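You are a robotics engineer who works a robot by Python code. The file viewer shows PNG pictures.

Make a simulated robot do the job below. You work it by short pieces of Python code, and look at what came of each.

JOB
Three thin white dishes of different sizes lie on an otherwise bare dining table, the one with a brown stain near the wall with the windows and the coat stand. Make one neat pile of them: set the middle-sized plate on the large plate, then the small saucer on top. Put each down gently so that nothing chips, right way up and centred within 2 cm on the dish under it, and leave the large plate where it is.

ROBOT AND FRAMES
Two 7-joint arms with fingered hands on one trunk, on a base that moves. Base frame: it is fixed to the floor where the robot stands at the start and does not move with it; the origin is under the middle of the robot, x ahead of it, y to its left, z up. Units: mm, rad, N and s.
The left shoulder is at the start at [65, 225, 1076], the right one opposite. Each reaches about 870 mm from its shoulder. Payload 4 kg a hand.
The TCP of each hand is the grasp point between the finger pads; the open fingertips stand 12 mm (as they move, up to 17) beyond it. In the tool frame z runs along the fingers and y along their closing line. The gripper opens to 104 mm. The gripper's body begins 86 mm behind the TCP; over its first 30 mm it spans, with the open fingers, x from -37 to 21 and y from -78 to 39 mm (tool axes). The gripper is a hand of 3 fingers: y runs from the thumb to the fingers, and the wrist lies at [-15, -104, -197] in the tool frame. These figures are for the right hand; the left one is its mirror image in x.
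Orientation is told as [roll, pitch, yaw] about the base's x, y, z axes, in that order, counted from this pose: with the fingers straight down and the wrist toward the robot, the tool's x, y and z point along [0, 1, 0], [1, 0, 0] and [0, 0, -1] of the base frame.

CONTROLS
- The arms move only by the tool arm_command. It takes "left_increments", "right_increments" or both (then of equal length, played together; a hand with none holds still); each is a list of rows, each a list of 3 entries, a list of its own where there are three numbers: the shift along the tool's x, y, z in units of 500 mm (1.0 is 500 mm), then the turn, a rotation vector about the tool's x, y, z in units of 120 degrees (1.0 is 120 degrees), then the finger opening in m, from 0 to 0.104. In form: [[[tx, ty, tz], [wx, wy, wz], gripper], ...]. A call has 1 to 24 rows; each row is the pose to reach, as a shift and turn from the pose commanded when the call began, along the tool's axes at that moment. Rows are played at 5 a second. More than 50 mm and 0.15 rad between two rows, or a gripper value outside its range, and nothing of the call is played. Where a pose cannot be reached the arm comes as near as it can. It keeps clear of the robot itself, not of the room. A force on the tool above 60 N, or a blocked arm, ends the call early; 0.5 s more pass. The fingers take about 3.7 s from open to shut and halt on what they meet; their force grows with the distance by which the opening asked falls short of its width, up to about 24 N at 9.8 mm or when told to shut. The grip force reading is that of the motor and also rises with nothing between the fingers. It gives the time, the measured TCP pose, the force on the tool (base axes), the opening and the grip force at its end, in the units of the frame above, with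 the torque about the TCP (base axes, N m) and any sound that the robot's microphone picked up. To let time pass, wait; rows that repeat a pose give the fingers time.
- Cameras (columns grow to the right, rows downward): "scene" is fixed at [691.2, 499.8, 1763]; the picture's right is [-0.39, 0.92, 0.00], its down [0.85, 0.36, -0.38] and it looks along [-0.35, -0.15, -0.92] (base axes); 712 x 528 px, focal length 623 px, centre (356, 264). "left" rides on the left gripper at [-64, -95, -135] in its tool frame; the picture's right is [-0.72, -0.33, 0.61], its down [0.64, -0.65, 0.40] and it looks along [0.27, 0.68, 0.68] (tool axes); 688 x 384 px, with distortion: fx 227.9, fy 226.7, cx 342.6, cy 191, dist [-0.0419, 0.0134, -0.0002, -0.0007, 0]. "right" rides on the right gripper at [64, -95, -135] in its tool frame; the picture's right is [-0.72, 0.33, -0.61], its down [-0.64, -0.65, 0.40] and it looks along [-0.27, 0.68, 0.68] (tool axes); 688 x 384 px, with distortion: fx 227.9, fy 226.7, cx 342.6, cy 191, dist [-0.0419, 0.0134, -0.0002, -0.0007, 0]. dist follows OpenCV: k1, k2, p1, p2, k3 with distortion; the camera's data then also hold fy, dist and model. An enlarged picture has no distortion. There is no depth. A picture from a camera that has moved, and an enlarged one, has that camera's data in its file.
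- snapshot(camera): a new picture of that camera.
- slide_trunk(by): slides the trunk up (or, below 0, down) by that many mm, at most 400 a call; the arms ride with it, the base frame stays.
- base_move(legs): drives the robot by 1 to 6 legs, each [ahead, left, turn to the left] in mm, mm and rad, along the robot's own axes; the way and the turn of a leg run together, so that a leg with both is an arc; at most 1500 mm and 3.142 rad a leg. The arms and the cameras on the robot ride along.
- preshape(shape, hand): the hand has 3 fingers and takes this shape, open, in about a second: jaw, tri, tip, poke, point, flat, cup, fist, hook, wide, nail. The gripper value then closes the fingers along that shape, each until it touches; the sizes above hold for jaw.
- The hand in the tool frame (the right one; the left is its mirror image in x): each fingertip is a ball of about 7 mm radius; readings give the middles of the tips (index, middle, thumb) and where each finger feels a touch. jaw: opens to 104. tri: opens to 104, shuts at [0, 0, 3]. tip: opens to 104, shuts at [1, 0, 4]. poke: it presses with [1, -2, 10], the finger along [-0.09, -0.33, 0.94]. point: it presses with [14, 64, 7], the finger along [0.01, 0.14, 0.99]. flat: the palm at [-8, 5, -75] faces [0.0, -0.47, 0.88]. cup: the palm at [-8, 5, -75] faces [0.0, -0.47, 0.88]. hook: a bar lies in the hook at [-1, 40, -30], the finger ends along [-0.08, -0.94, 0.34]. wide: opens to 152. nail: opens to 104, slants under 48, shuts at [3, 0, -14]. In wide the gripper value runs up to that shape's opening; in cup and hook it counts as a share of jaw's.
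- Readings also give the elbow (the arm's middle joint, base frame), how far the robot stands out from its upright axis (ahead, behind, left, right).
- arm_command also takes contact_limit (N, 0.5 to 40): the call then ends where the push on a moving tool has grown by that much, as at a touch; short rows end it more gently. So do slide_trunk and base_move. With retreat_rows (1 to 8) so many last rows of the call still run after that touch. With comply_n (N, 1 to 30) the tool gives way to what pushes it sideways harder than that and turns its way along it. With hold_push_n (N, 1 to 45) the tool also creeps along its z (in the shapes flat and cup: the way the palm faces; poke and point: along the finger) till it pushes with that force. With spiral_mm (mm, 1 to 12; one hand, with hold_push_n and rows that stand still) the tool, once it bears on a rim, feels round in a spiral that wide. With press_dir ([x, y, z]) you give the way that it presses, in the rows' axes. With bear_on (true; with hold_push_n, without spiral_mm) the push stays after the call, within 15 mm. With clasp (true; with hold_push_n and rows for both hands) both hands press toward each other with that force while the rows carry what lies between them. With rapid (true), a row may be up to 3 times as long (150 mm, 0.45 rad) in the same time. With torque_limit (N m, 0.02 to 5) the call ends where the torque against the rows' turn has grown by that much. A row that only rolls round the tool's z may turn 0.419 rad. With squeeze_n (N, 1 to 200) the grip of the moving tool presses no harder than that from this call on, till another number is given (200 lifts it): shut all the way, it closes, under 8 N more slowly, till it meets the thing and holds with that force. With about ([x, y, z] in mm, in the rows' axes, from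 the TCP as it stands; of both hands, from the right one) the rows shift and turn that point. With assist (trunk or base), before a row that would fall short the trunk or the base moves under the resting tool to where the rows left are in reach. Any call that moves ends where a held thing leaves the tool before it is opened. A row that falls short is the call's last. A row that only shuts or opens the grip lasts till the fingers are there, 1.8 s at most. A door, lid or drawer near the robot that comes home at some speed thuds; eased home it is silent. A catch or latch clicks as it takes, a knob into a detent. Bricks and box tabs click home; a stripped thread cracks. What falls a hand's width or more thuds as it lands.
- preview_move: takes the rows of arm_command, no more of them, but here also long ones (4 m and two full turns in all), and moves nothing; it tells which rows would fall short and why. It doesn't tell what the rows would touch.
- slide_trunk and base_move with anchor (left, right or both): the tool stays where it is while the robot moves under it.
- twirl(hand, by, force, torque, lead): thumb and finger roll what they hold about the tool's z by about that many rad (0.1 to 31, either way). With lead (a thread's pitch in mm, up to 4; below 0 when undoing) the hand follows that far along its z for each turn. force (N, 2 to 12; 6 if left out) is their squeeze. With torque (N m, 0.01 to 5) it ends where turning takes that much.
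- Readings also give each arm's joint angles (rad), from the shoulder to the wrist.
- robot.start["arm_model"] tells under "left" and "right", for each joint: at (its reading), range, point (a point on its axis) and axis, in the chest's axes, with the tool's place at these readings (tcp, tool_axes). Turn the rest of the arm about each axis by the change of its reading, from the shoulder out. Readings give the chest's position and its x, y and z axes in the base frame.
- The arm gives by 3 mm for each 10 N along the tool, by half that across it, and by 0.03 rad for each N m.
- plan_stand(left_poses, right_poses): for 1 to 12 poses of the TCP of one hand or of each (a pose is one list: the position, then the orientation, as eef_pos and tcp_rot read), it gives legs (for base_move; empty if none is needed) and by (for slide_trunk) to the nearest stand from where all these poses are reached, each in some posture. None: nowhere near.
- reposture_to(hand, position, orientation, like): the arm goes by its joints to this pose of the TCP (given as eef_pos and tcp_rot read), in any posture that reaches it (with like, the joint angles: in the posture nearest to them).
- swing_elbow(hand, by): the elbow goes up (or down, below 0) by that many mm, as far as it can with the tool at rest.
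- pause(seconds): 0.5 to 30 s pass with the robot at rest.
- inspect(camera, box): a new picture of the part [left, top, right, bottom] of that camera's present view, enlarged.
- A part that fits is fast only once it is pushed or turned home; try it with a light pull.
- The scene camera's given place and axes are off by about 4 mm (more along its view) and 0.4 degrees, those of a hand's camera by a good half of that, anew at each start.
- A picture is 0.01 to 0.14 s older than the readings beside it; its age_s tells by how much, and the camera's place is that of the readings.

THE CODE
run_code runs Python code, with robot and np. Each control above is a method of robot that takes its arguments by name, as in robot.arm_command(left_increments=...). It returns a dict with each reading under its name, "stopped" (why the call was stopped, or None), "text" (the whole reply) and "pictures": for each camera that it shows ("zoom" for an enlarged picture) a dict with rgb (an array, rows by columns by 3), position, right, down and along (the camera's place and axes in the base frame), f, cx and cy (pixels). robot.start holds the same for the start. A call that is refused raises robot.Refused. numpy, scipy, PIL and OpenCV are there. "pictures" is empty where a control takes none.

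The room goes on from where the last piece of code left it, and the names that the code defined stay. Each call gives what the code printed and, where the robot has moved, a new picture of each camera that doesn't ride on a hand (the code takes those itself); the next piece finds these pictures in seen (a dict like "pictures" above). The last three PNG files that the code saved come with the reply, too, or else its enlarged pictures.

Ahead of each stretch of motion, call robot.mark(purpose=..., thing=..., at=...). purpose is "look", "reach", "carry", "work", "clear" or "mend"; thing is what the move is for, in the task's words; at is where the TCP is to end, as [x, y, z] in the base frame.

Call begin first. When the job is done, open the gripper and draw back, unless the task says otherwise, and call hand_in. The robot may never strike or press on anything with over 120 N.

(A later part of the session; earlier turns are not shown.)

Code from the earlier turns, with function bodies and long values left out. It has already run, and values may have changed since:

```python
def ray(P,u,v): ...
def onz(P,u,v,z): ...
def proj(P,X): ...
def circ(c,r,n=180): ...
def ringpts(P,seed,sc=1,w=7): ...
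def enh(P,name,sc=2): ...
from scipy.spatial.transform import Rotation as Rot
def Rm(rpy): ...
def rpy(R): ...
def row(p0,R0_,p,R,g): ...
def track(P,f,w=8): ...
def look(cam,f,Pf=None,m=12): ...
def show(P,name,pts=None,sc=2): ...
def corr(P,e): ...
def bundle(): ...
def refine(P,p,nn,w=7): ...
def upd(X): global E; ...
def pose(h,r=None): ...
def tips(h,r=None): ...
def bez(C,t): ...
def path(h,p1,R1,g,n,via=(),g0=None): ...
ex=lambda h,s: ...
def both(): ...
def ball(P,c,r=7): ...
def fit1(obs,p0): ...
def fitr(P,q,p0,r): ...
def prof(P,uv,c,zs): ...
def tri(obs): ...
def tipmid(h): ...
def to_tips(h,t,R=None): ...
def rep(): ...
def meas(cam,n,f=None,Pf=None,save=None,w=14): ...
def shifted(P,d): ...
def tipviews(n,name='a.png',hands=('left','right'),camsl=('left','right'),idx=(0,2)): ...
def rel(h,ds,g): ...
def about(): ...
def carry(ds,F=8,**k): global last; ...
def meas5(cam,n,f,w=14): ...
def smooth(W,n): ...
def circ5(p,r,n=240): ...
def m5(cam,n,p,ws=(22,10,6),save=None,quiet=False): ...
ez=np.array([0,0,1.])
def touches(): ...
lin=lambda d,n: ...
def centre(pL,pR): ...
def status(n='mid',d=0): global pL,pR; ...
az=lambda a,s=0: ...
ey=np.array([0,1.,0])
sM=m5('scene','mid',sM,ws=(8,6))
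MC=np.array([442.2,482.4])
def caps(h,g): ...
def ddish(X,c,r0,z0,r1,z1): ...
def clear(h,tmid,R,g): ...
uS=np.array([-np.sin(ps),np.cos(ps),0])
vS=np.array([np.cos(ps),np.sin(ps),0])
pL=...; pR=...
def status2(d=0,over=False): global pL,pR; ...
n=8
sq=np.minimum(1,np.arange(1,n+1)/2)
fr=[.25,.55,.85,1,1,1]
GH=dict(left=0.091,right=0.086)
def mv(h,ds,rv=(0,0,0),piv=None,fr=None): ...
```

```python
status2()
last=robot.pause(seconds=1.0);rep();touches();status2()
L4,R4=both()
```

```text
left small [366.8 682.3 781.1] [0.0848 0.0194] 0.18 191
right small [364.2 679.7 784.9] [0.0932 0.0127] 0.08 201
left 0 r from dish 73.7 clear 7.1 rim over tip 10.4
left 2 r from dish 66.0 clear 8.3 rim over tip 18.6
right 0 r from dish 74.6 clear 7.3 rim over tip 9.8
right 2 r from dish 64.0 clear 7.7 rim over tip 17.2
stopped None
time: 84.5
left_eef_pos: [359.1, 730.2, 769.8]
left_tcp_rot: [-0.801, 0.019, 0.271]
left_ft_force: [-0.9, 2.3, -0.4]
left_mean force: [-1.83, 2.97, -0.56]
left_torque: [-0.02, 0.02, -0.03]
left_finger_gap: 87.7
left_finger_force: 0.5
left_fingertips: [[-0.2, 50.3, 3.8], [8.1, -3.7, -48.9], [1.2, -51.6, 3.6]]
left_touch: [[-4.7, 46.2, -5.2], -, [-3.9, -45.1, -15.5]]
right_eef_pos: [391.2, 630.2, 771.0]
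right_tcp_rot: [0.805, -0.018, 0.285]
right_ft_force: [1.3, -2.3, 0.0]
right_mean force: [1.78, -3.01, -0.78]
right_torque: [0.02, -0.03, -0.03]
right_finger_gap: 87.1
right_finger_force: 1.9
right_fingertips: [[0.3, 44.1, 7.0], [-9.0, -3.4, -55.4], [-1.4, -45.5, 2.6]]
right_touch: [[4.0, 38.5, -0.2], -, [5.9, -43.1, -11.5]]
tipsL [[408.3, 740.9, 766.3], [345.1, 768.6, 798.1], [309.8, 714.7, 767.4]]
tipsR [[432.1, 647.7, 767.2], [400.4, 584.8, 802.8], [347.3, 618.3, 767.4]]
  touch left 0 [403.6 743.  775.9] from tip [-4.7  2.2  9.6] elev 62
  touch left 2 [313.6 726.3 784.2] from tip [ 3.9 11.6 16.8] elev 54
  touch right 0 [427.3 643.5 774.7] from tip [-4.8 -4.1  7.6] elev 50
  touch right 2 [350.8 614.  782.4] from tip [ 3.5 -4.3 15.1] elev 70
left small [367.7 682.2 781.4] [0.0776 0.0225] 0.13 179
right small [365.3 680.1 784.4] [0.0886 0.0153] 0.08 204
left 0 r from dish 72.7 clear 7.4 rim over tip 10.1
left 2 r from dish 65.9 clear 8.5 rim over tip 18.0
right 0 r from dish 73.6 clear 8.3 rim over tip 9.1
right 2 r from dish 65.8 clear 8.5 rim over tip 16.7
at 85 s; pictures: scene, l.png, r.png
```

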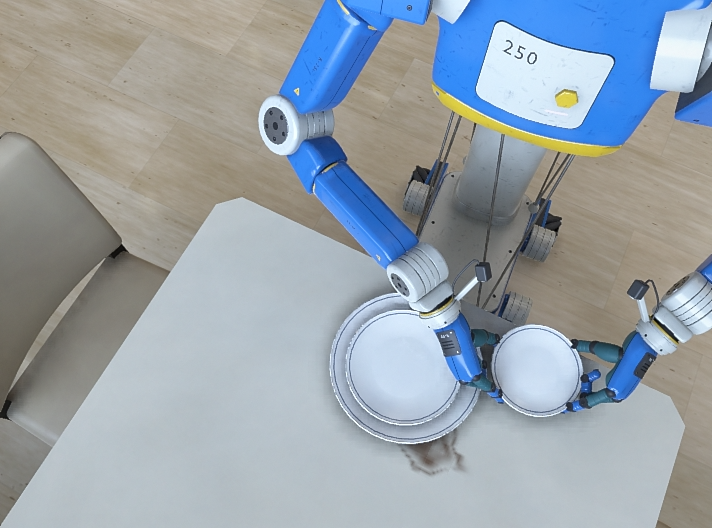

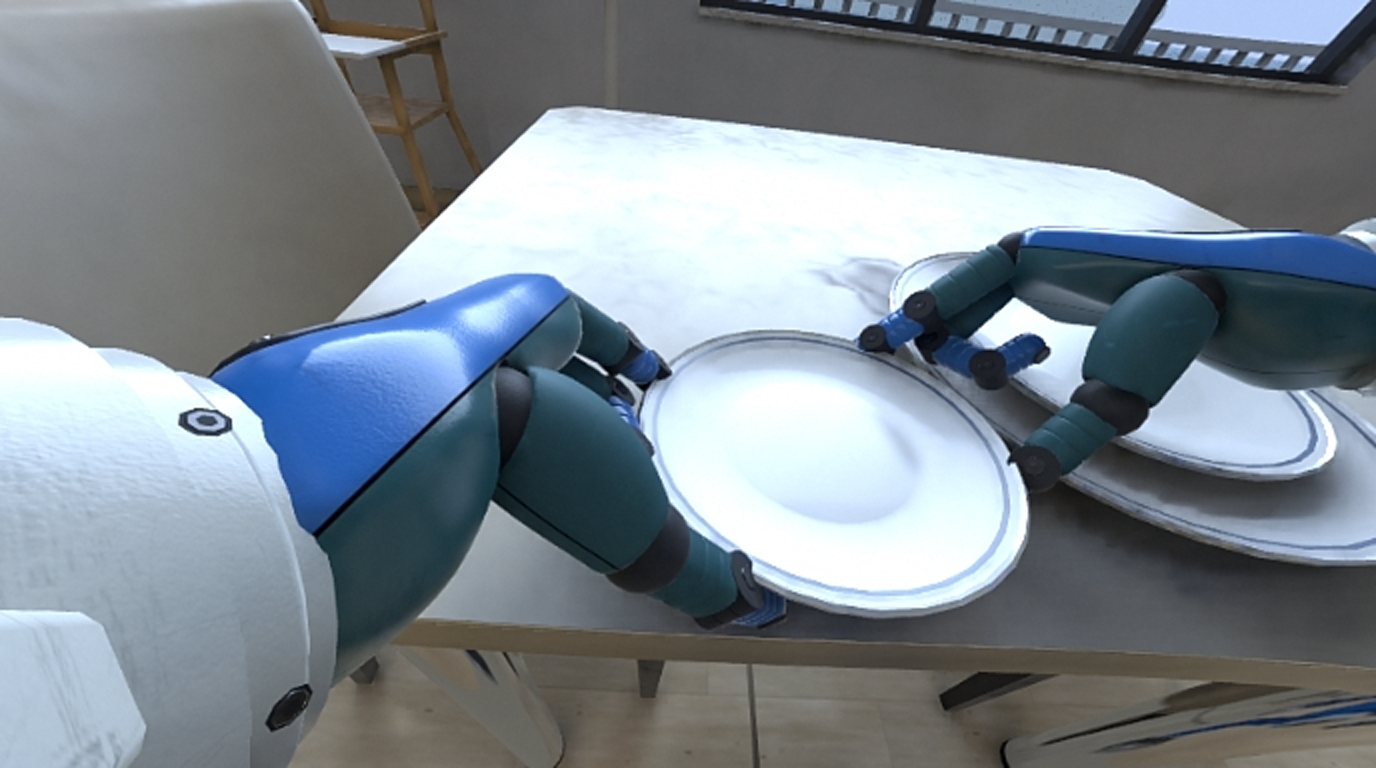

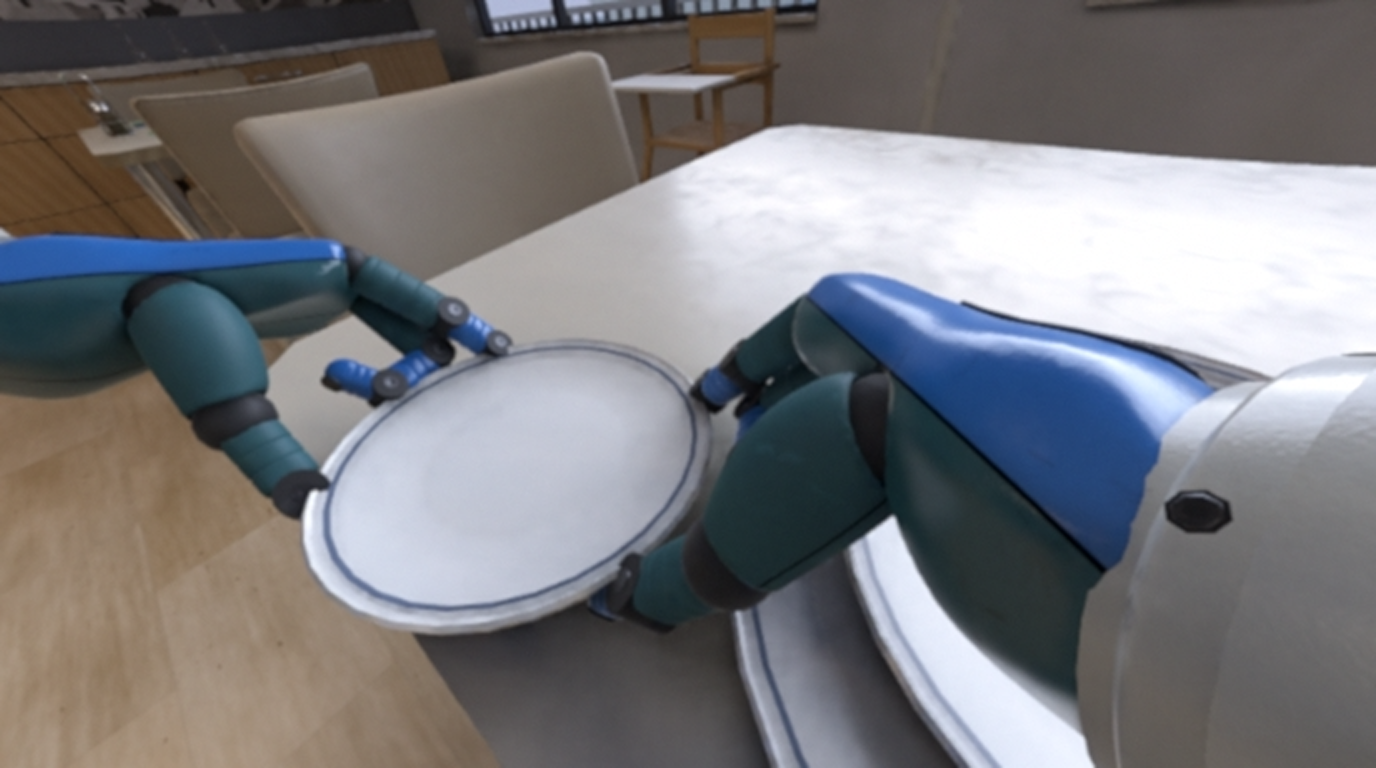

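```python
robot.mark(purpose='carry',thing='small saucer',at=[445,428,786])
last=robot.slide_trunk(by=25,contact_limit=15);rep();touches();status2(np.array([0,0,25,0,0]))
def R2d(a): return np.array([[np.cos(a),-np.sin(a)],[np.sin(a),np.cos(a)]])
def arc(src,dst,psi):
    bx,by,hd=last['robot x, y, heading'];b=np.array([bx,by])
    d=R2d(-hd)@(np.array(dst)-b-R2d(psi)@(np.array(src)-b))
    return (R2d(-psi/2)@d).tolist()+[psi]
def moved(p,old):
    (p0,r0),(p1,r1)=old,pose('left');Q=r1@r0.T;n=Q@np.array([p[3],p[4],1])
    return np.r_[p1+Q@(p[:3]-p0),n[:2]/n[2]]
c=centre(pL,pR);src=c[:2]+[3.5,0]
if last['stopped'] is None and c[2]>803 and abs(c[3])<.12:
    leg=arc(src,src+(MC-src)*.6,-0.15);print(leg);old=pose('left')
    last=robot.base_move(legs=[leg],contact_limit=15);rep();touches();print(last['robot x, y, heading'])
    pL=moved(pL,old);pR=moved(pR,old);status2();print('wanted',src+(MC-src)*.6)
```

```text
stopped None
time: 86.9
left_eef_pos: [359.4, 730.8, 794.0]
left_tcp_rot: [-0.801, 0.019, 0.271]
left_ft_force: [-2.2, 2.4, -0.5]
left_torque: [-0.03, 0.01, -0.06]
left_finger_gap: 87.7
left_finger_force: 0.6
left_fingertips: [[-0.2, 50.3, 3.8], [8.1, -3.7, -48.9], [1.1, -51.5, 3.0]]
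left_touch: [[-4.8, 45.9, -4.6], -, [-3.8, -46.4, -15.7]]
right_eef_pos: [390.6, 630.3, 796.3]
right_tcp_rot: [0.803, -0.014, 0.286]
right_ft_force: [2.3, -3.3, -1.3]
right_torque: [0.03, -0.01, -0.04]
right_finger_gap: 86.7
right_finger_force: 2.4
right_fingertips: [[-0.5, 43.0, 6.0], [-9.3, -1.6, -56.9], [-1.3, -42.7, 3.8]]
right_touch: [[4.2, 37.1, -1.7], -, [4.8, -41.9, -13.0]]
tipsL [[408.6, 741.5, 790.5], [345.4, 769.2, 822.3], [310.1, 715.7, 792.1]]
tipsR [[430.8, 646.3, 792.4], [402.0, 584.2, 829.1], [349.2, 620.0, 792.1]]
  touch left 0 [403.7 743.1 799.8] from tip [-4.8  1.6  9.2] elev 61
  touch left 2 [312.6 726.8 808.5] from tip [ 2.5 11.1 16.4] elev 55
  touch right 0 [425.7 642.4 801. ] from tip [-5.1 -3.9  8.6] elev 53
  touch right 2 [351.9 612.7 808.2] from tip [ 2.8 -7.4 16.1] elev 64
left small [369.  682.2 806.5] [0.0805 0.0309] 0.13 195
right small [364.6 680.8 810.2] [0.0919 0.0239] 0.08 202
left 0 r from dish 72.9 clear 31.6 rim over tip 10.6
left 2 r from dish 66.4 clear 33.2 rim over tip 18.6
right 0 r from dish 72.9 clear 33.5 rim over tip 9.5
right 2 r from dish 64.1 clear 33.2 rim over tip 17.9
[27.27999571810962, -54.18581891445059, -0.15]
stopped None
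time: 89.4
left_eef_pos: [408.2, 612.7, 794.7]
left_tcp_rot: [-0.801, 0.017, 0.126]
left_ft_force: [-0.9, 3.8, -0.7]
left_torque: [-0.04, -0.02, -0.02]
left_finger_gap: 87.7
left_finger_force: 0.6
left_fingertips: [[-0.2, 50.3, 3.8], [8.1, -3.7, -48.9], [1.0, -50.9, 2.5]]
left_touch: [[-4.9, 45.7, -5.1], -, [-3.7, -45.6, -16.6]]
right_eef_pos: [424.6, 509.1, 795.6]
right_tcp_rot: [0.803, -0.015, 0.138]
right_ft_force: [2.8, -2.9, -1.1]
right_torque: [0.04, -0.04, -0.08]
right_finger_gap: 89.1
right_finger_force: 6.4
right_fingertips: [[0.1, 43.4, 6.3], [-9.2, -3.3, -54.9], [-0.5, -43.7, 3.6]]
right_touch: [[3.9, 37.4, -1.1], -, [5.0, -41.6, -12.3]]
tipsL [[458.4, 616.2, 791.3], [399.9, 652.7, 823.0], [357.8, 605.2, 793.1]]
tipsR [[467.0, 519.6, 791.9], [427.2, 463.1, 827.1], [381.1, 505.3, 792.1]]
  touch left 0 [453.6 618.7 801. ] from tip [-4.8  2.5  9.6] elev 61
  touch left 2 [362.  616.3 809.7] from tip [ 4.2 11.1 16.6] elev 54
  touch right 0 [461.3 516.1 799.7] from tip [-5.7 -3.5  7.8] elev 49
  touch right 2 [384.  498.  807.1] from tip [ 2.9 -7.3 15. ] elev 62
[-16.5, 456.1, -0.151]
left small [411.7 564.1 807.6] [0.0803 0.0088] 0.13 185
right small [407.4 561.6 809.7] [ 0.0877 -0.0012] 0.08 202
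left 0 r from dish 72.1 clear 32.4 rim over tip 11.1
left 2 r from dish 66.9 clear 34.2 rim over tip 18.2
right 0 r from dish 71.8 clear 33.0 rim over tip 10.2
right 2 r from dish 64.4 clear 33.2 rim over tip 17.7
wanted [413.53951091 562.06606035]
at 89 s; pictures: scene, 331_zoom.png, 334_zoom.png, 336_zoom.png
```

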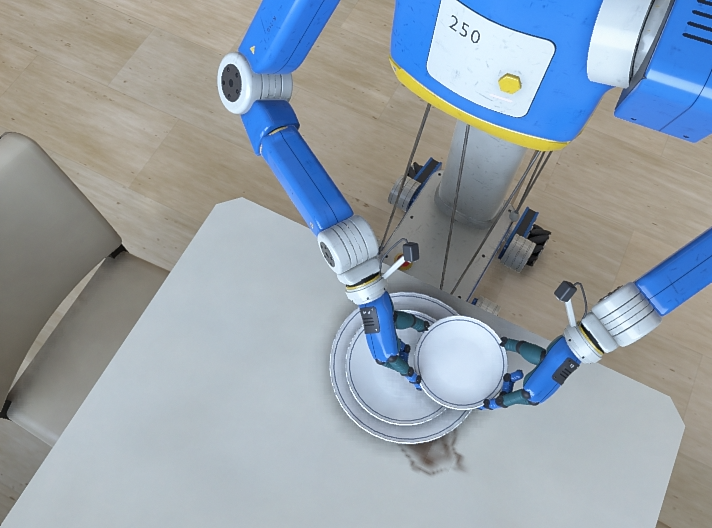

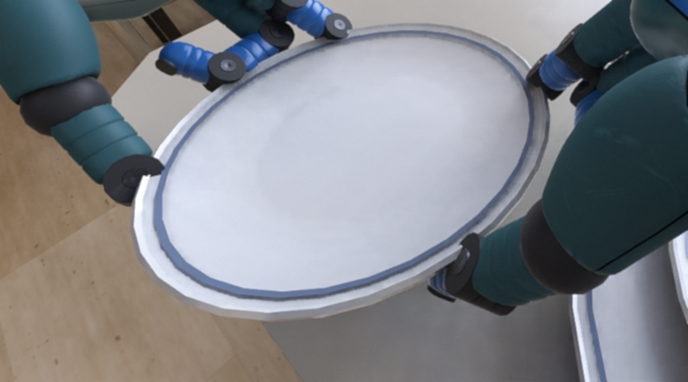

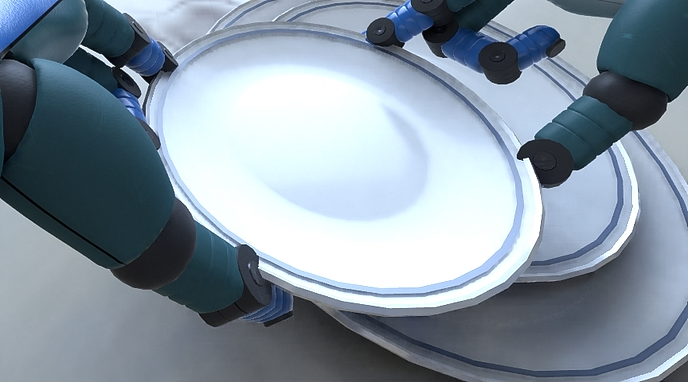

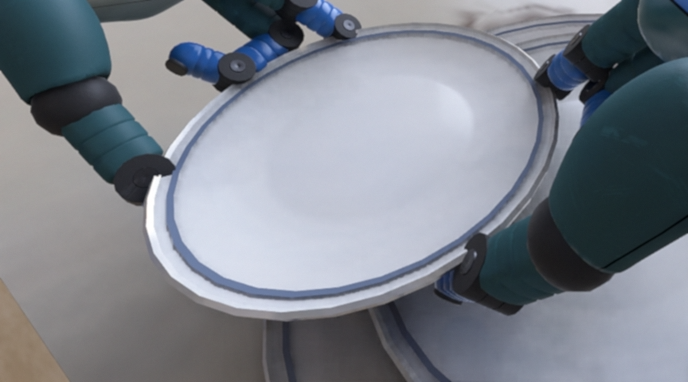

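```python
c=centre(pL,pR);src=c[:2]+[3,0]
leg=arc(src,MC,-0.10);old=pose('left')
robot.mark(purpose='carry',thing='small saucer',at=[449,428,786])
last=robot.base_move(legs=[leg],contact_limit=15);rep();touches();print(last['robot x, y, heading'])
pL=moved(pL,old);pR=moved(pR,old);status2(over=True)
c=centre(pL,pR)
sS=m5('scene','small',c+[3.9,-1.5,-4.3,0,0],ws=(12,6));sM=m5('scene','mid',sM,ws=(6,))
L4,R4=both()
show(robot.inspect(camera='scene',box=[290,270,520,460])['pictures']['zoom'],'a.png')
```

```text
stopped None
time: 91.6
left_eef_pos: [442.8, 532.3, 794.3]
left_tcp_rot: [-0.8, 0.017, 0.027]
left_ft_force: [-0.8, 2.7, -0.9]
left_torque: [-0.04, -0.01, -0.06]
left_finger_gap: 87.7
left_finger_force: 0.9
left_fingertips: [[-0.2, 50.3, 3.8], [8.1, -3.7, -48.9], [1.0, -50.9, 2.5]]
left_touch: [[-4.8, 46.3, -5.2], -, [-3.5, -46.0, -16.1]]
right_eef_pos: [448.2, 428.7, 794.9]
right_tcp_rot: [0.804, -0.015, 0.04]
right_ft_force: [1.0, -3.1, 0.2]
right_torque: [0.04, 0.01, -0.01]
right_finger_gap: 87.7
right_finger_force: 2.9
right_fingertips: [[0.1, 43.4, 6.3], [-9.3, -3.1, -57.2], [-0.5, -43.7, 3.6]]
right_touch: [[4.8, 36.7, -0.9], -, [5.6, -41.9, -12.6]]
tipsL [[493.1, 530.8, 790.9], [438.5, 572.9, 822.6], [391.9, 529.8, 792.7]]
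tipsR [[491.4, 435.0, 791.3], [446.5, 380.9, 827.8], [404.5, 429.2, 791.4]]
  touch left 0 [489.2 533.9 800.6] from tip [-3.9  3.1  9.6] elev 62
  touch left 2 [396.8 540.2 808.8] from tip [ 4.9 10.3 16.1] elev 55
  touch right 0 [484.7 432.8 799.5] from tip [-6.7 -2.2  8.3] elev 49
  touch right 2 [406.4 421.8 807. ] from tip [ 1.9 -7.4 15.7] elev 64
[-1.2, 419.7, -0.251]
left small [438.  483.5 807.7] [0.0873 0.0046] 0.11 181
right small [435.7 481.6 810.5] [ 0.0891 -0.0068] 0.13 195
left 0 r from dish 74.0 clear 10.1 rim over tip 11.4
left 2 r from dish 65.2 clear 12.1 rim over tip 18.9
right 0 r from dish 72.4 clear 10.8 rim over tip 11.1
right 2 r from dish 62.6 clear 11.6 rim over tip 19.0
scene small [442.3 481.5 805.5] [0.0905 0.0017] 0.05 216
scene mid [445.8 480.7 772.7] [-0.0027  0.0048] 0.09 102
at 92 s; pictures: scene, l.png, r.png, a.png
```

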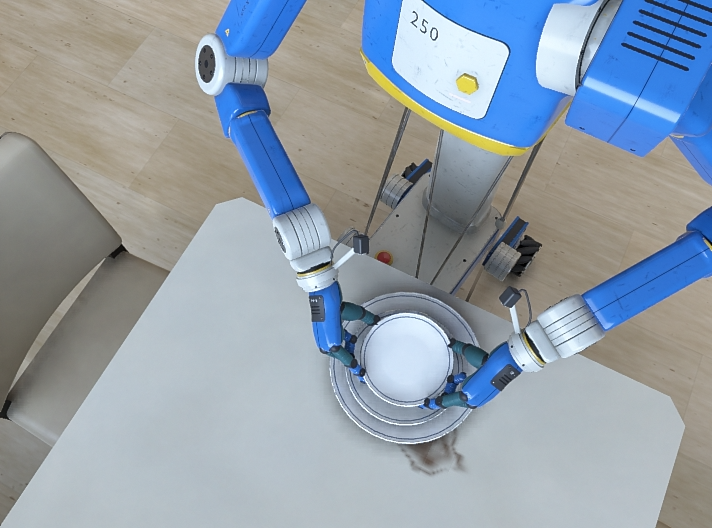

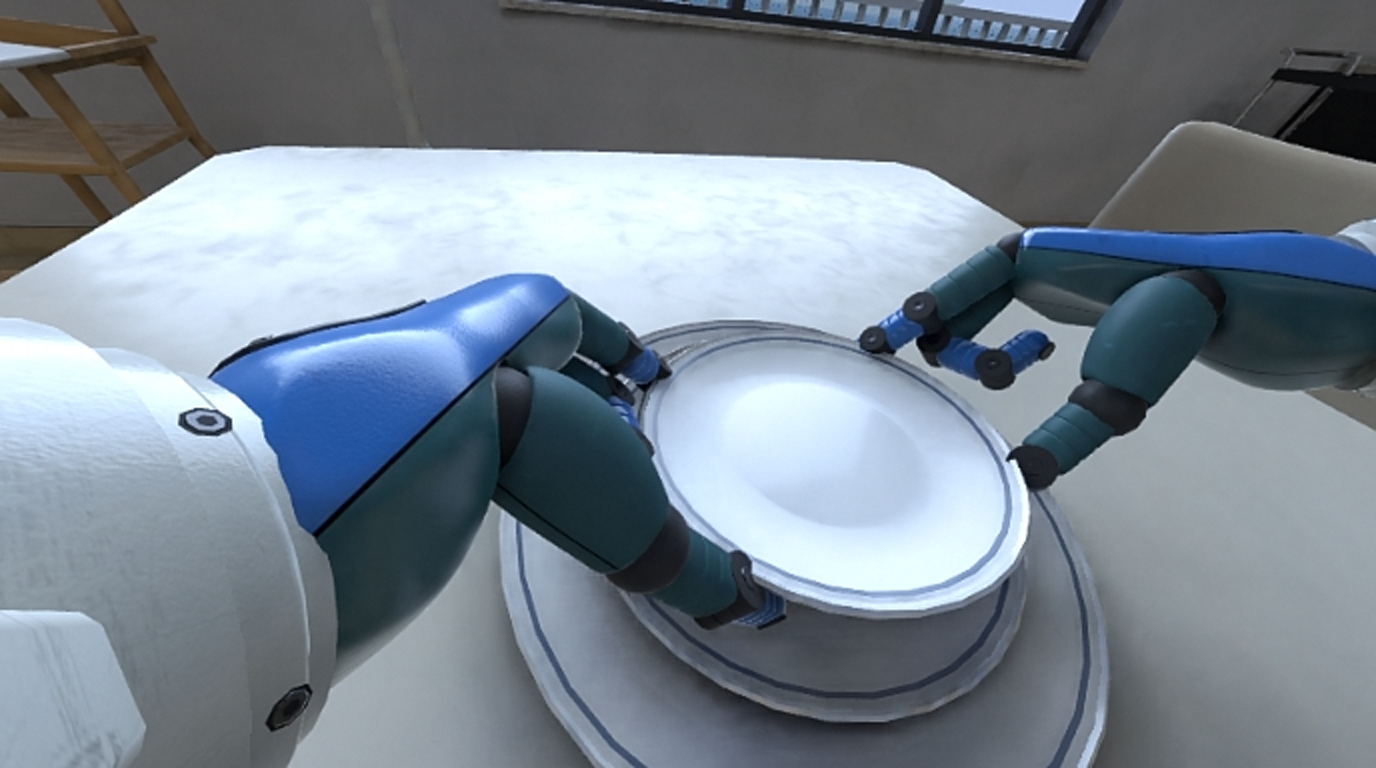

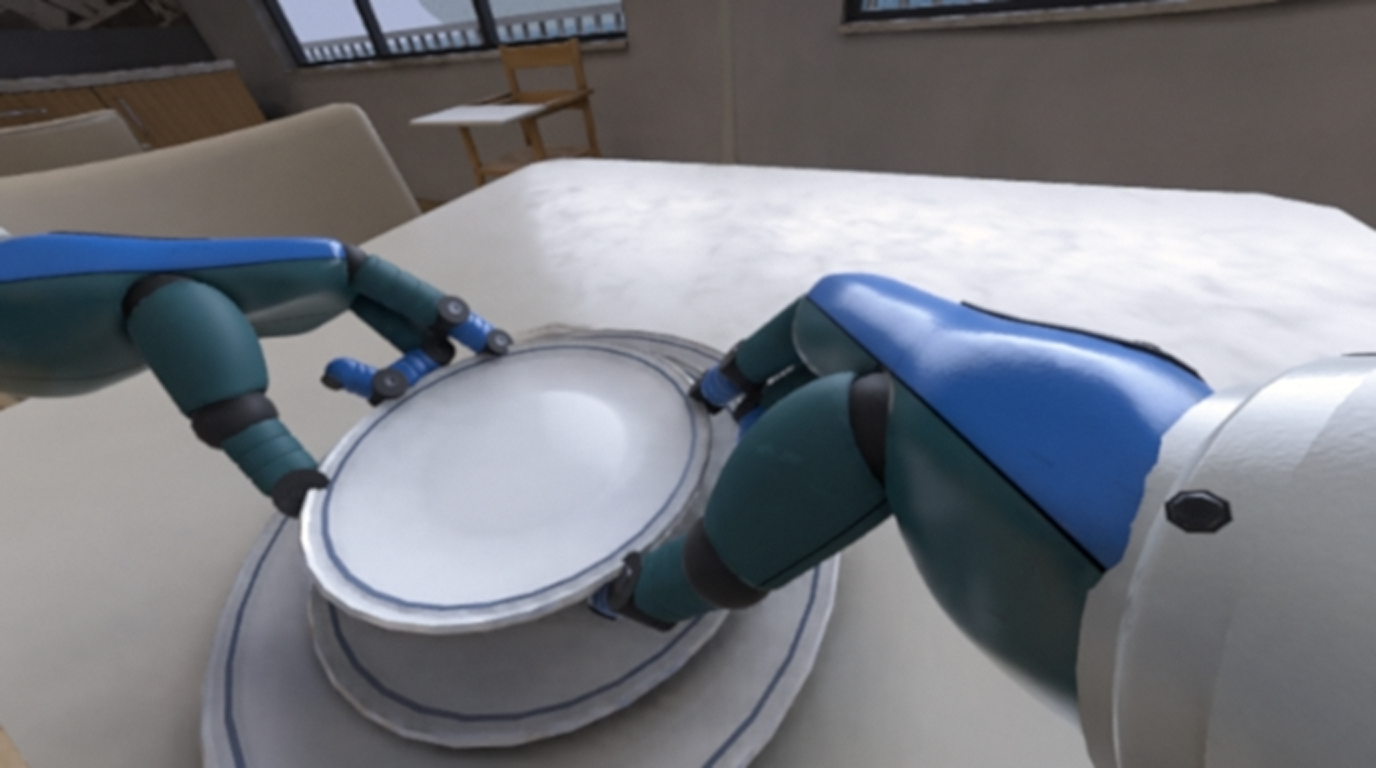

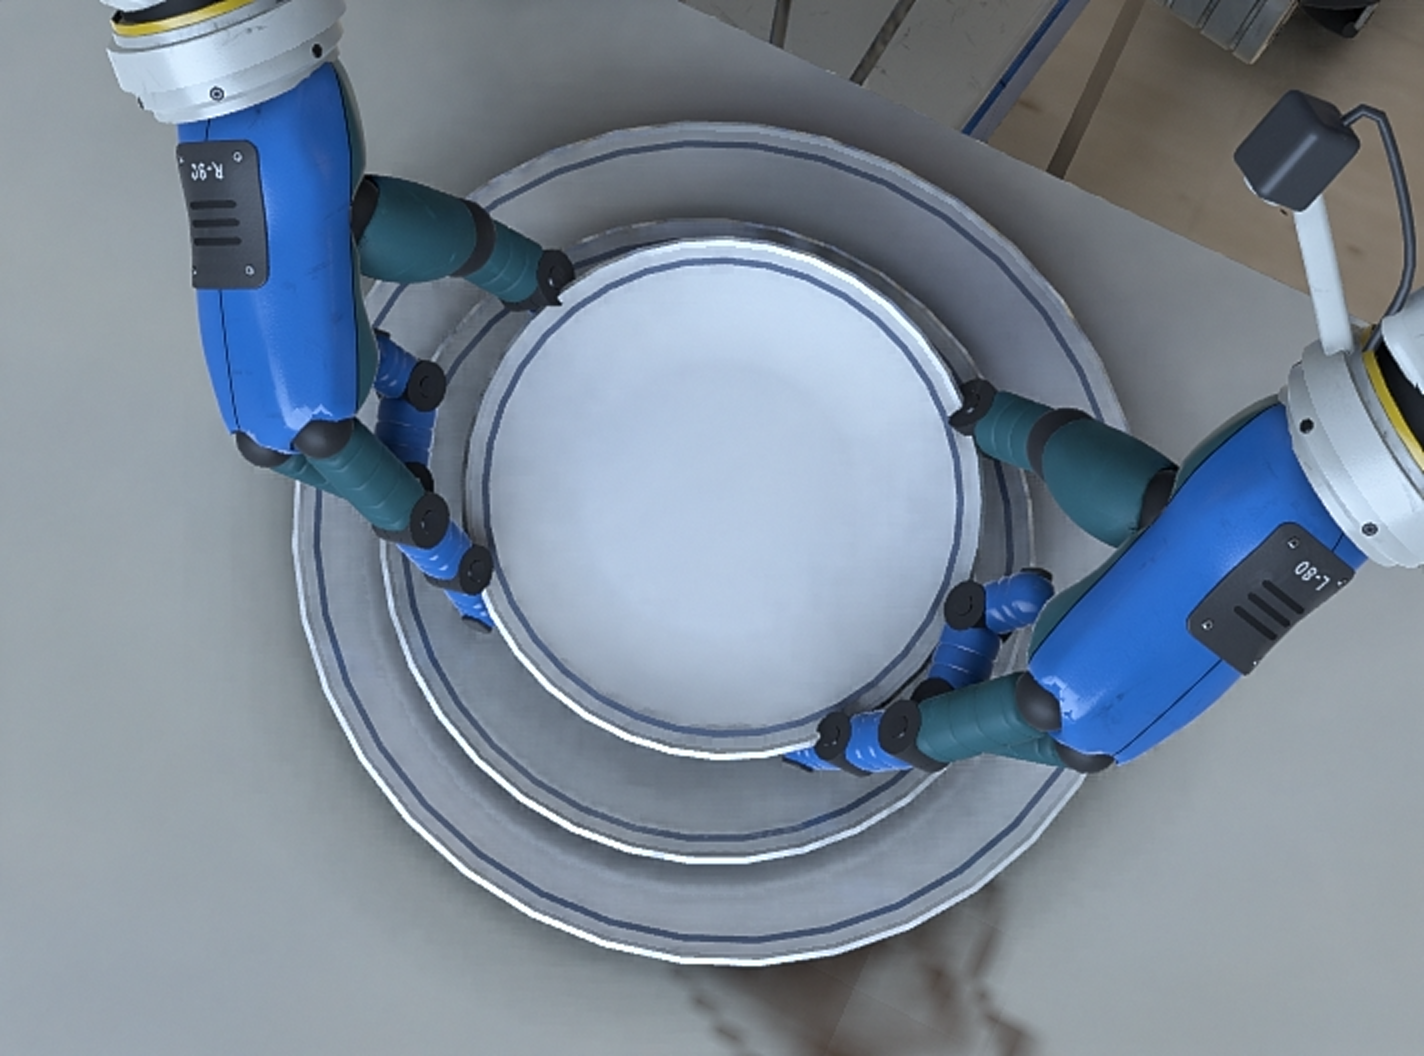

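```python
robot.mark(purpose='carry',thing='small saucer',at=[448,424,784])
n=12;f1=(1-np.cos(np.pi*np.minimum(1,np.arange(1,n+1)/7)))/2;f2=np.clip((np.arange(1,n+1)-3)/(n-3),0,1)
last=robot.arm_command(left_increments=mv('left',[-10.3*ez*f for f in f1],-0.08*ez,tips('left')[0],fr=f2),
  right_increments=mv('right',[-10.3*ez*f for f in f1],0.09*ez,tips('right')[0],fr=f2),contact_limit=4)
rep();touches();status2(np.array([1,0,-13,-.04,0]),over=True)
```

```text
stopped None
time: 94.5
left_eef_pos: [440.6, 536.3, 784.5]
left_tcp_rot: [-0.797, 0.023, -0.055]
left_ft_force: [0.1, 1.6, -1.0]
left_torque: [-0.01, -0.01, -0.01]
left_finger_gap: 87.6
left_finger_force: 0.4
left_fingertips: [[-0.2, 50.3, 3.8], [8.1, -3.7, -48.9], [0.0, -50.1, 2.9]]
left_touch: [[-6.0, 46.2, -3.9], -, [-6.0, -44.8, -12.0]]
right_eef_pos: [448.7, 423.1, 786.2]
right_tcp_rot: [0.805, -0.015, 0.134]
right_ft_force: [0.0, -0.8, -0.6]
right_torque: [0.03, -0.02, -0.01]
right_finger_gap: 87.0
right_finger_force: 5.0
right_fingertips: [[0.7, 38.7, 6.9], [-9.3, -3.1, -57.2], [0.7, -42.1, 3.6]]
right_touch: [[5.9, 34.4, -0.3], -, [0.1, -43.4, 1.3]]
tipsL [[490.6, 530.7, 780.8], [439.8, 577.0, 813.0], [390.4, 537.0, 783.6]]
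tipsR [[486.4, 433.7, 782.5], [451.5, 375.4, 819.1], [406.6, 420.5, 783.6]]
  touch left 0 [486.8 532.4 790.5] from tip [-3.8  1.7  9.6] elev 67
  touch left 2 [396.4 543.1 798.2] from tip [ 6.   6.1 14.6] elev 60
  touch right 0 [482.2 431.5 791.2] from tip [-4.2 -2.2  8.7] elev 62
  touch right 2 [405.6 418.3 784.7] from tip [-1.  -2.2  1.1] elev 25
left small [438.3 485.8 796.3] [0.0757 0.0072] 0.11 202
right small [434.8 483.8 800.2] [0.0799 0.001 ] 0.09 209
left 0 r from dish 70.7 clear 0.4 rim over tip 10.9
left 2 r from dish 69.7 clear 1.8 rim over tip 16.1
right 0 r from dish 71.3 clear 2.6 rim over tip 10.1
right 2 r from dish 71.0 clear 2.5 rim over tip 15.4
at 95 s; pictures: scene, 353_zoom.png, 355_zoom.png
```

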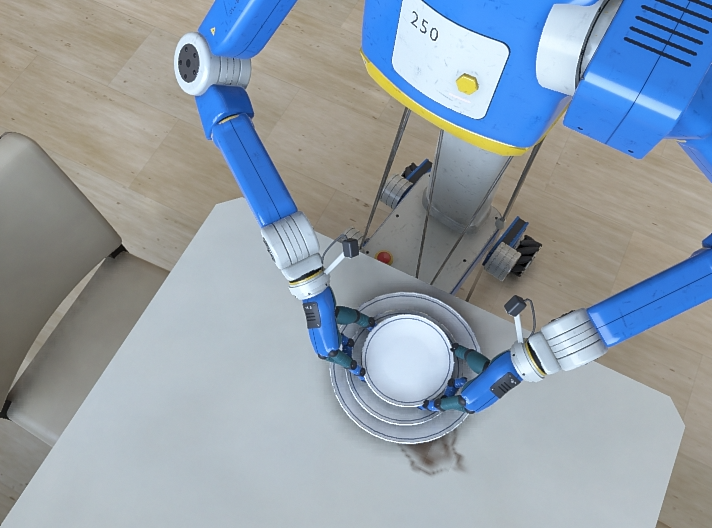

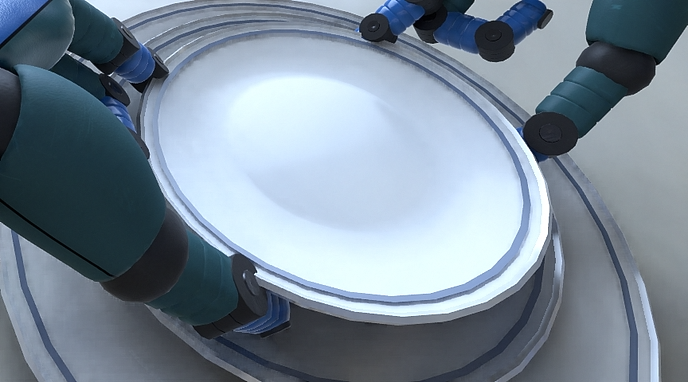

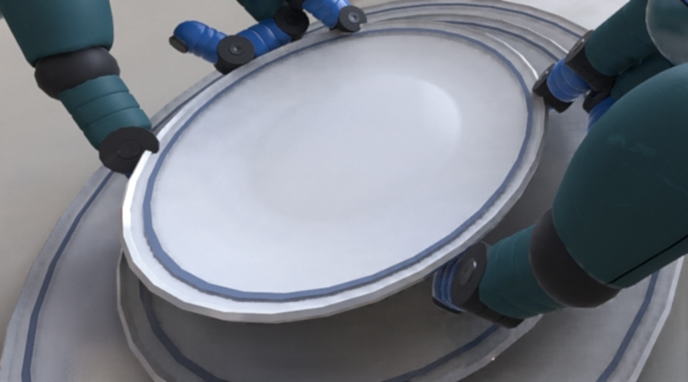

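```python
GH['right']=0.0895
last=robot.arm_command(left_increments=mv('left',lin([0,0,0],5),-0.02*ez,tips('left')[0]),right_increments=mv('right',lin([0,0,0],5)))
rep();touches();status2(np.array([1,0,-3,0,0]),over=True)
```

```text
stopped None
time: 95.7
left_eef_pos: [442.6, 537.6, 785.2]
left_tcp_rot: [-0.798, 0.017, -0.072]
left_ft_force: [0.1, 0.3, 0.7]
left_torque: [0.01, 0.07, 0.08]
left_finger_gap: 87.6
left_finger_force: 0.4
left_fingertips: [[-0.2, 50.3, 3.8], [8.1, -3.7, -48.9], [0.0, -50.1, 2.9]]
left_touch: [[-5.7, 46.2, -4.1], -, [0.0, -51.5, -0.2]]
right_eef_pos: [448.6, 423.4, 786.2]
right_tcp_rot: [0.805, -0.015, 0.134]
right_ft_force: [0.0, 0.8, 0.7]
right_torque: [0.01, 0.03, -0.01]
right_finger_gap: 88.4
right_finger_force: 0.1
right_fingertips: [[-0.6, 40.2, 6.2], [-9.3, -3.1, -57.2], [-0.4, -43.0, 3.2]]
right_touch: [-, -, [0.0, -43.9, 0.9]]
tipsL [[492.5, 531.1, 781.8], [442.3, 578.4, 813.6], [392.5, 539.1, 784.0]]
tipsR [[488.0, 432.8, 782.1], [451.4, 375.7, 819.1], [405.8, 419.7, 783.0]]
  touch left 0 [488.7 533.2 791.4] from tip [-3.8  2.1  9.5] elev 66
  touch left 2 [391.3 541.4 786.2] from tip [-1.2  2.3  2.2] elev 40
  touch right 2 [405.  418.2 784.9] from tip [-0.7 -1.5  1.9] elev 48
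left small [438.7 486.2 795.7] [0.0704 0.008 ] 0.13 215
right small [435.1 483.6 800.1] [0.076  0.0011] 0.1 212
left 0 r from dish 72.1 clear 1.0 rim over tip 9.7
left 2 r from dish 70.1 clear 2.1 rim over tip 14.9
right 0 r from dish 72.9 clear 1.8 rim over tip 10.3
right 2 r from dish 72.5 clear 1.7 rim over tip 15.4
at 96 s; pictures: scene, 359_zoom.png, 361_zoom.png
```

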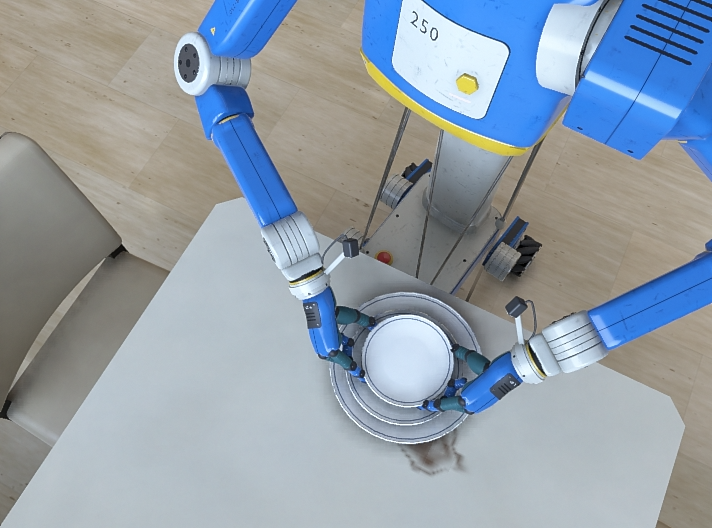

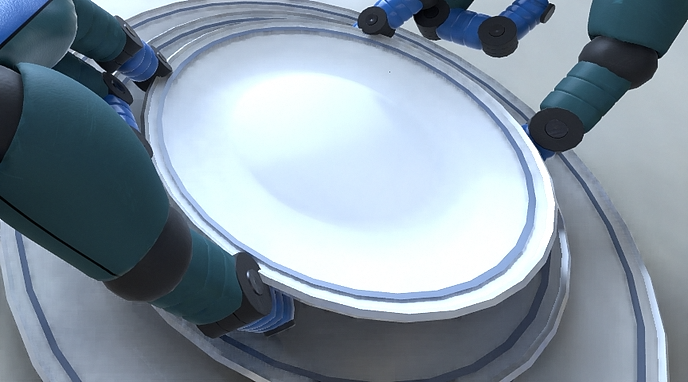

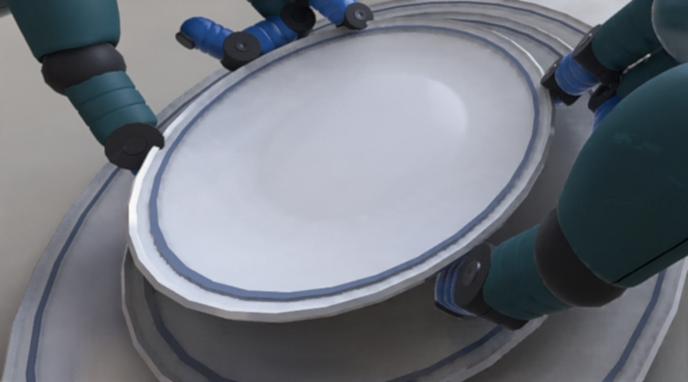

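```python
robot.mark(purpose='carry',thing='small saucer',at=[448,411,789])
last=robot.arm_command(left_increments=mv('left',lin([0,4,0.7],10),-0.015*ez+0.008*ey,tips('left')[0]),
  right_increments=mv('right',lin([0,-4,0.5],10),0.005*ez+0.01*ey,tips('right')[0]))
rep();touches();status2(np.array([1,0,-5,-0.02,0]),over=True)
```

```text
stopped None
time: 98.2
left_eef_pos: [443.2, 543.6, 785.2]
left_tcp_rot: [-0.803, 0.024, -0.086]
left_ft_force: [0.1, 1.3, -0.1]
left_torque: [-0.05, 0.01, -0.03]
left_finger_gap: 87.6
left_finger_force: 0.2
left_fingertips: [[-0.2, 50.2, 4.0], [8.1, -3.7, -48.9], [0.0, -50.1, 2.9]]
left_touch: [-, -, [0.2, -49.4, 6.3]]
right_eef_pos: [449.4, 420.3, 787.1]
right_tcp_rot: [0.806, -0.002, 0.137]
right_ft_force: [0.2, 0.5, 1.4]
right_torque: [-0.03, 0.13, -0.04]
right_finger_gap: 85.0
right_finger_force: 0.2
right_fingertips: [[0.7, 35.5, 7.1], [-9.3, -3.1, -57.2], [-1.0, -44.6, 4.6]]
right_touch: [[5.6, 33.0, 1.3], -, [-4.0, -46.6, 9.8]]
tipsL [[492.9, 536.3, 781.4], [443.7, 584.5, 813.4], [393.1, 545.8, 784.4]]
tipsR [[483.8, 430.7, 782.8], [452.8, 372.6, 820.0], [404.9, 416.8, 783.1]]
  touch left 2 [393.5 543.5 781.9] from tip [ 0.4 -2.4 -2.5] elev -46
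  touch right 0 [481.4 429.6 790.3] from tip [-2.4 -1.1  7.5] elev 71
  touch right 2 [402.7 418.2 777.3] from tip [-2.2  1.4 -5.8] elev -66
left small [436.6 482.7 791.1] [0.0615 0.0734] 0.12 232
right small [433.  482.1 794.2] [0.0687 0.0674] 0.07 220
left 0 r from dish 79.0 clear -0.3 rim over tip 2.4
left 2 r from dish 76.0 clear 1.5 rim over tip 4.6
right 0 r from dish 71.1 clear 2.7 rim over tip 8.4
right 2 r from dish 72.2 clear 1.2 rim over tip 14.2
at 98 s; pictures: scene, 365_zoom.png, 367_zoom.png
```

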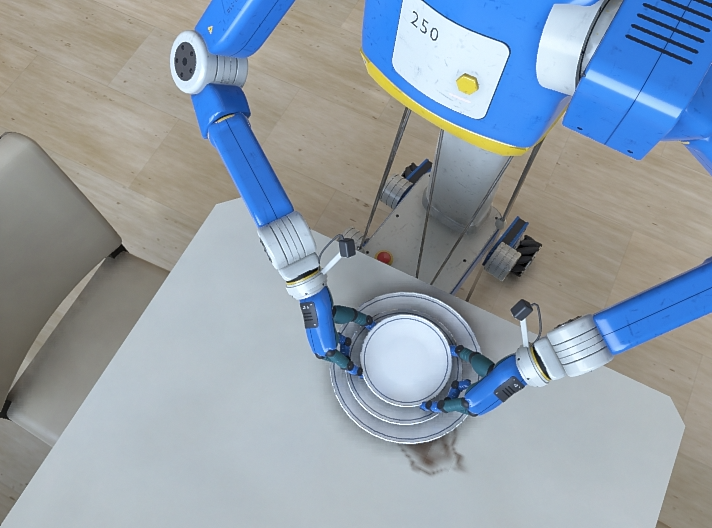

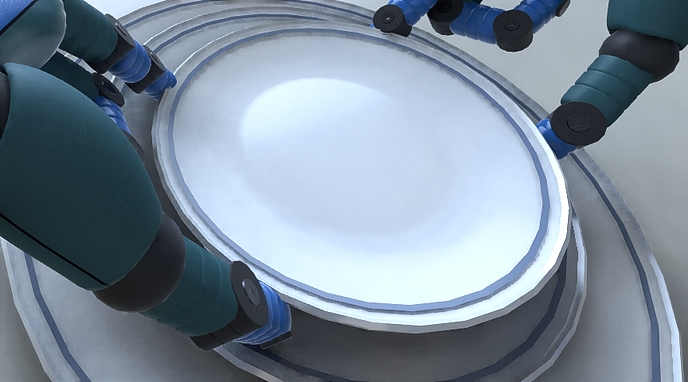

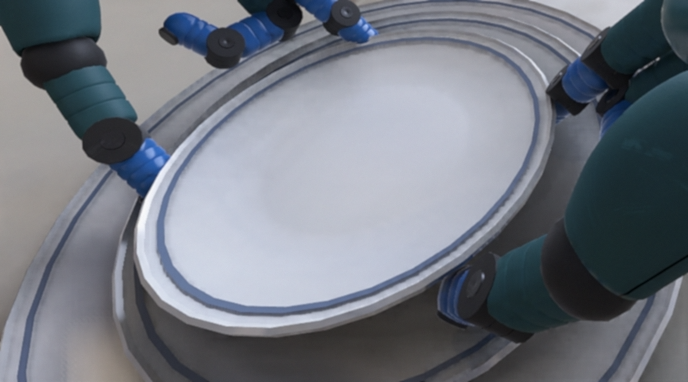

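```python
p,R=pose('right');vR=R[:,1]
piv=np.array([444,421,793.])
last=robot.arm_command(left_increments=mv('left',[[0,-0.6*min(1,k/3),0] for k in range(1,13)],0.012*ey,tips('left')[2],fr=np.minimum(1,np.arange(1,13)/3)),
  right_increments=mv('right',[np.array([-1.5,-3.5,0.6])*max(0,(k-5)/7)+1.8*ez*min(1,k/7) for k in range(1,13)],-0.33*vR,piv,fr=np.minimum(1,np.arange(1,13)/7)))
rep();touches();status2(np.array([0,0,-4,-0.03,-0.03]),over=True)
```

```text
stopped None
time: 100.9
left_eef_pos: [443.4, 543.1, 784.9]
left_tcp_rot: [-0.806, 0.033, -0.086]
left_ft_force: [-0.2, 0.3, 0.2]
left_torque: [-0.02, 0.0, -0.03]
left_finger_gap: 87.7
left_finger_force: 0.8
left_fingertips: [[-0.2, 50.2, 4.0], [8.1, -3.7, -48.9], [0.0, -50.1, 2.9]]
left_touch: [[3.3, 53.9, 9.0], -, [-1.1, -47.4, 7.0]]
right_eef_pos: [447.1, 414.6, 788.6]
right_tcp_rot: [0.479, -0.008, 0.135]
right_ft_force: [0.5, -0.1, 0.7]
right_torque: [0.02, 0.05, -0.02]
right_finger_gap: 85.2
right_finger_force: 0.1
right_fingertips: [[-0.1, 35.5, 7.4], [-9.3, -3.1, -57.2], [0.0, -43.6, 4.4]]
right_touch: [-, -, [-2.7, -44.8, 7.6]]
tipsL [[493.0, 535.8, 780.6], [444.1, 584.1, 813.0], [393.3, 545.3, 784.5]]
tipsR [[481.9, 422.7, 782.3], [448.3, 379.8, 835.0], [403.7, 410.7, 784.3]]
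  touch left 0 [496.4 534.3 774.5] from tip [ 3.4 -1.5 -6.1] elev -59
  touch left 2 [395.6 541.4 782.4] from tip [ 2.3 -3.9 -2.1] elev -25
  touch right 2 [402.6 409.7 780.3] from tip [-1.  -1.1 -4.1] elev -70
left small [438.1 480.3 789.2] [0.0416 0.1017] 0.11 219
right small [434.  481.5 792.2] [0.0447 0.0958] 0.06 209
left 0 r from dish 79.0 clear -0.9 rim over tip 0.9
left 2 r from dish 77.5 clear 1.8 rim over tip -0.0
right 0 r from dish 73.9 clear 1.1 rim over tip 10.2
right 2 r from dish 77.3 clear 1.2 rim over tip 12.2
at 101 s; pictures: scene, 371_zoom.png, 373_zoom.png
```

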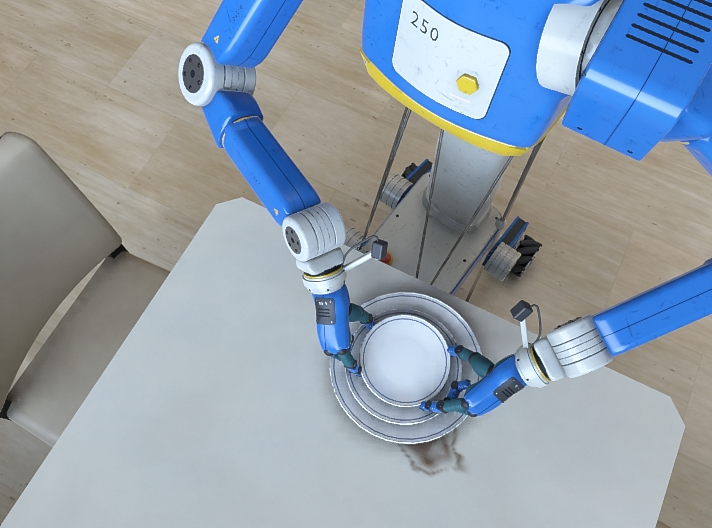

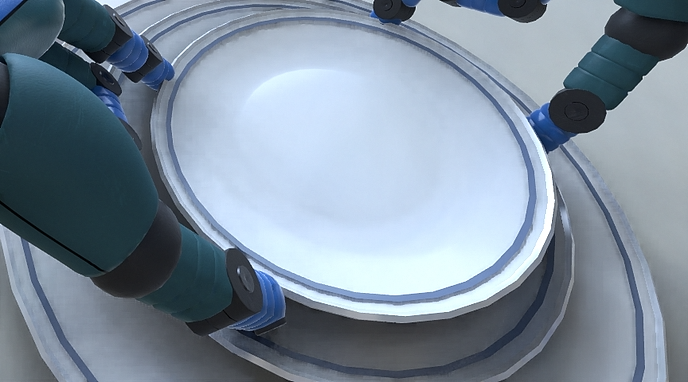

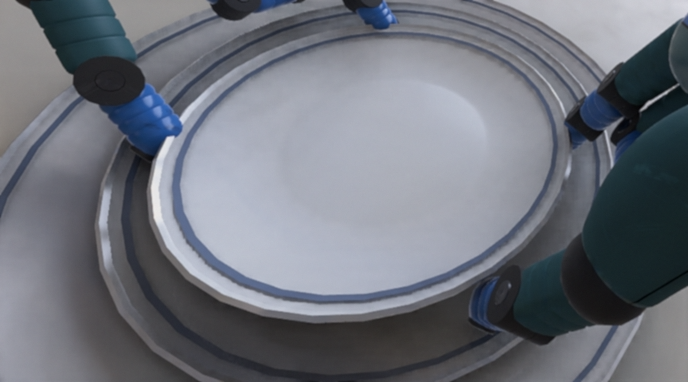

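```python
robot.mark(purpose='carry',thing='small saucer',at=[447,407,790])
last=robot.arm_command(right_increments=mv('right',lin([0,-7.5,1.5],14)))
rep();touches()
pL=np.array([437.5,479,785,0,0.02]);pR=np.array([433.5,480,788,0,0.02]);status2(over=True)
L4,R4=both()
```

```text
stopped None
time: 103.8
left_eef_pos: [442.4, 542.1, 784.4]
left_tcp_rot: [-0.806, 0.033, -0.086]
left_ft_force: [-0.9, -0.8, 0.7]
left_torque: [-0.05, -0.08, 0.02]
left_finger_gap: 90.9
left_finger_force: 0.1
left_fingertips: [[0.1, 52.6, 4.2], [8.6, -4.9, -47.5], [-0.4, -53.3, 3.3]]
left_touch: [[4.8, 59.0, 9.6], -, -]
right_eef_pos: [447.5, 406.9, 792.0]
right_tcp_rot: [0.477, -0.008, 0.135]
right_ft_force: [-0.7, 0.5, -0.7]
right_torque: [0.01, -0.04, 0.0]
right_finger_gap: 90.9
right_finger_force: 0.0
right_fingertips: [[-0.4, 50.8, 4.1], [-8.4, -4.4, -47.9], [-0.4, -52.9, 3.1]]
tipsL [[494.4, 534.6, 779.7], [441.9, 582.5, 811.2], [389.0, 544.0, 784.2]]
tipsR [[497.7, 415.3, 788.6], [446.8, 377.1, 830.7], [395.0, 400.8, 788.6]]
  touch left 0 [500.5 533.5 772.3] from tip [ 6.1 -1.2 -7.3] elev -50
left small [438.1 481.3 789. ] [0.0156 0.0648] 0.28 139
right small [434.7 482.4 788.2] [-0.0019 -0.0014] 0.06 221
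left 0 r from dish 78.4 clear -1.9 rim over tip 5.0
left 2 r from dish 78.3 clear 1.0 rim over tip 1.0
right 0 r from dish 90.3 clear 4.3 rim over tip -0.2
right 2 r from dish 91.0 clear 2.9 rim over tip 0.7
at 104 s; pictures: scene, l.png, r.png
```

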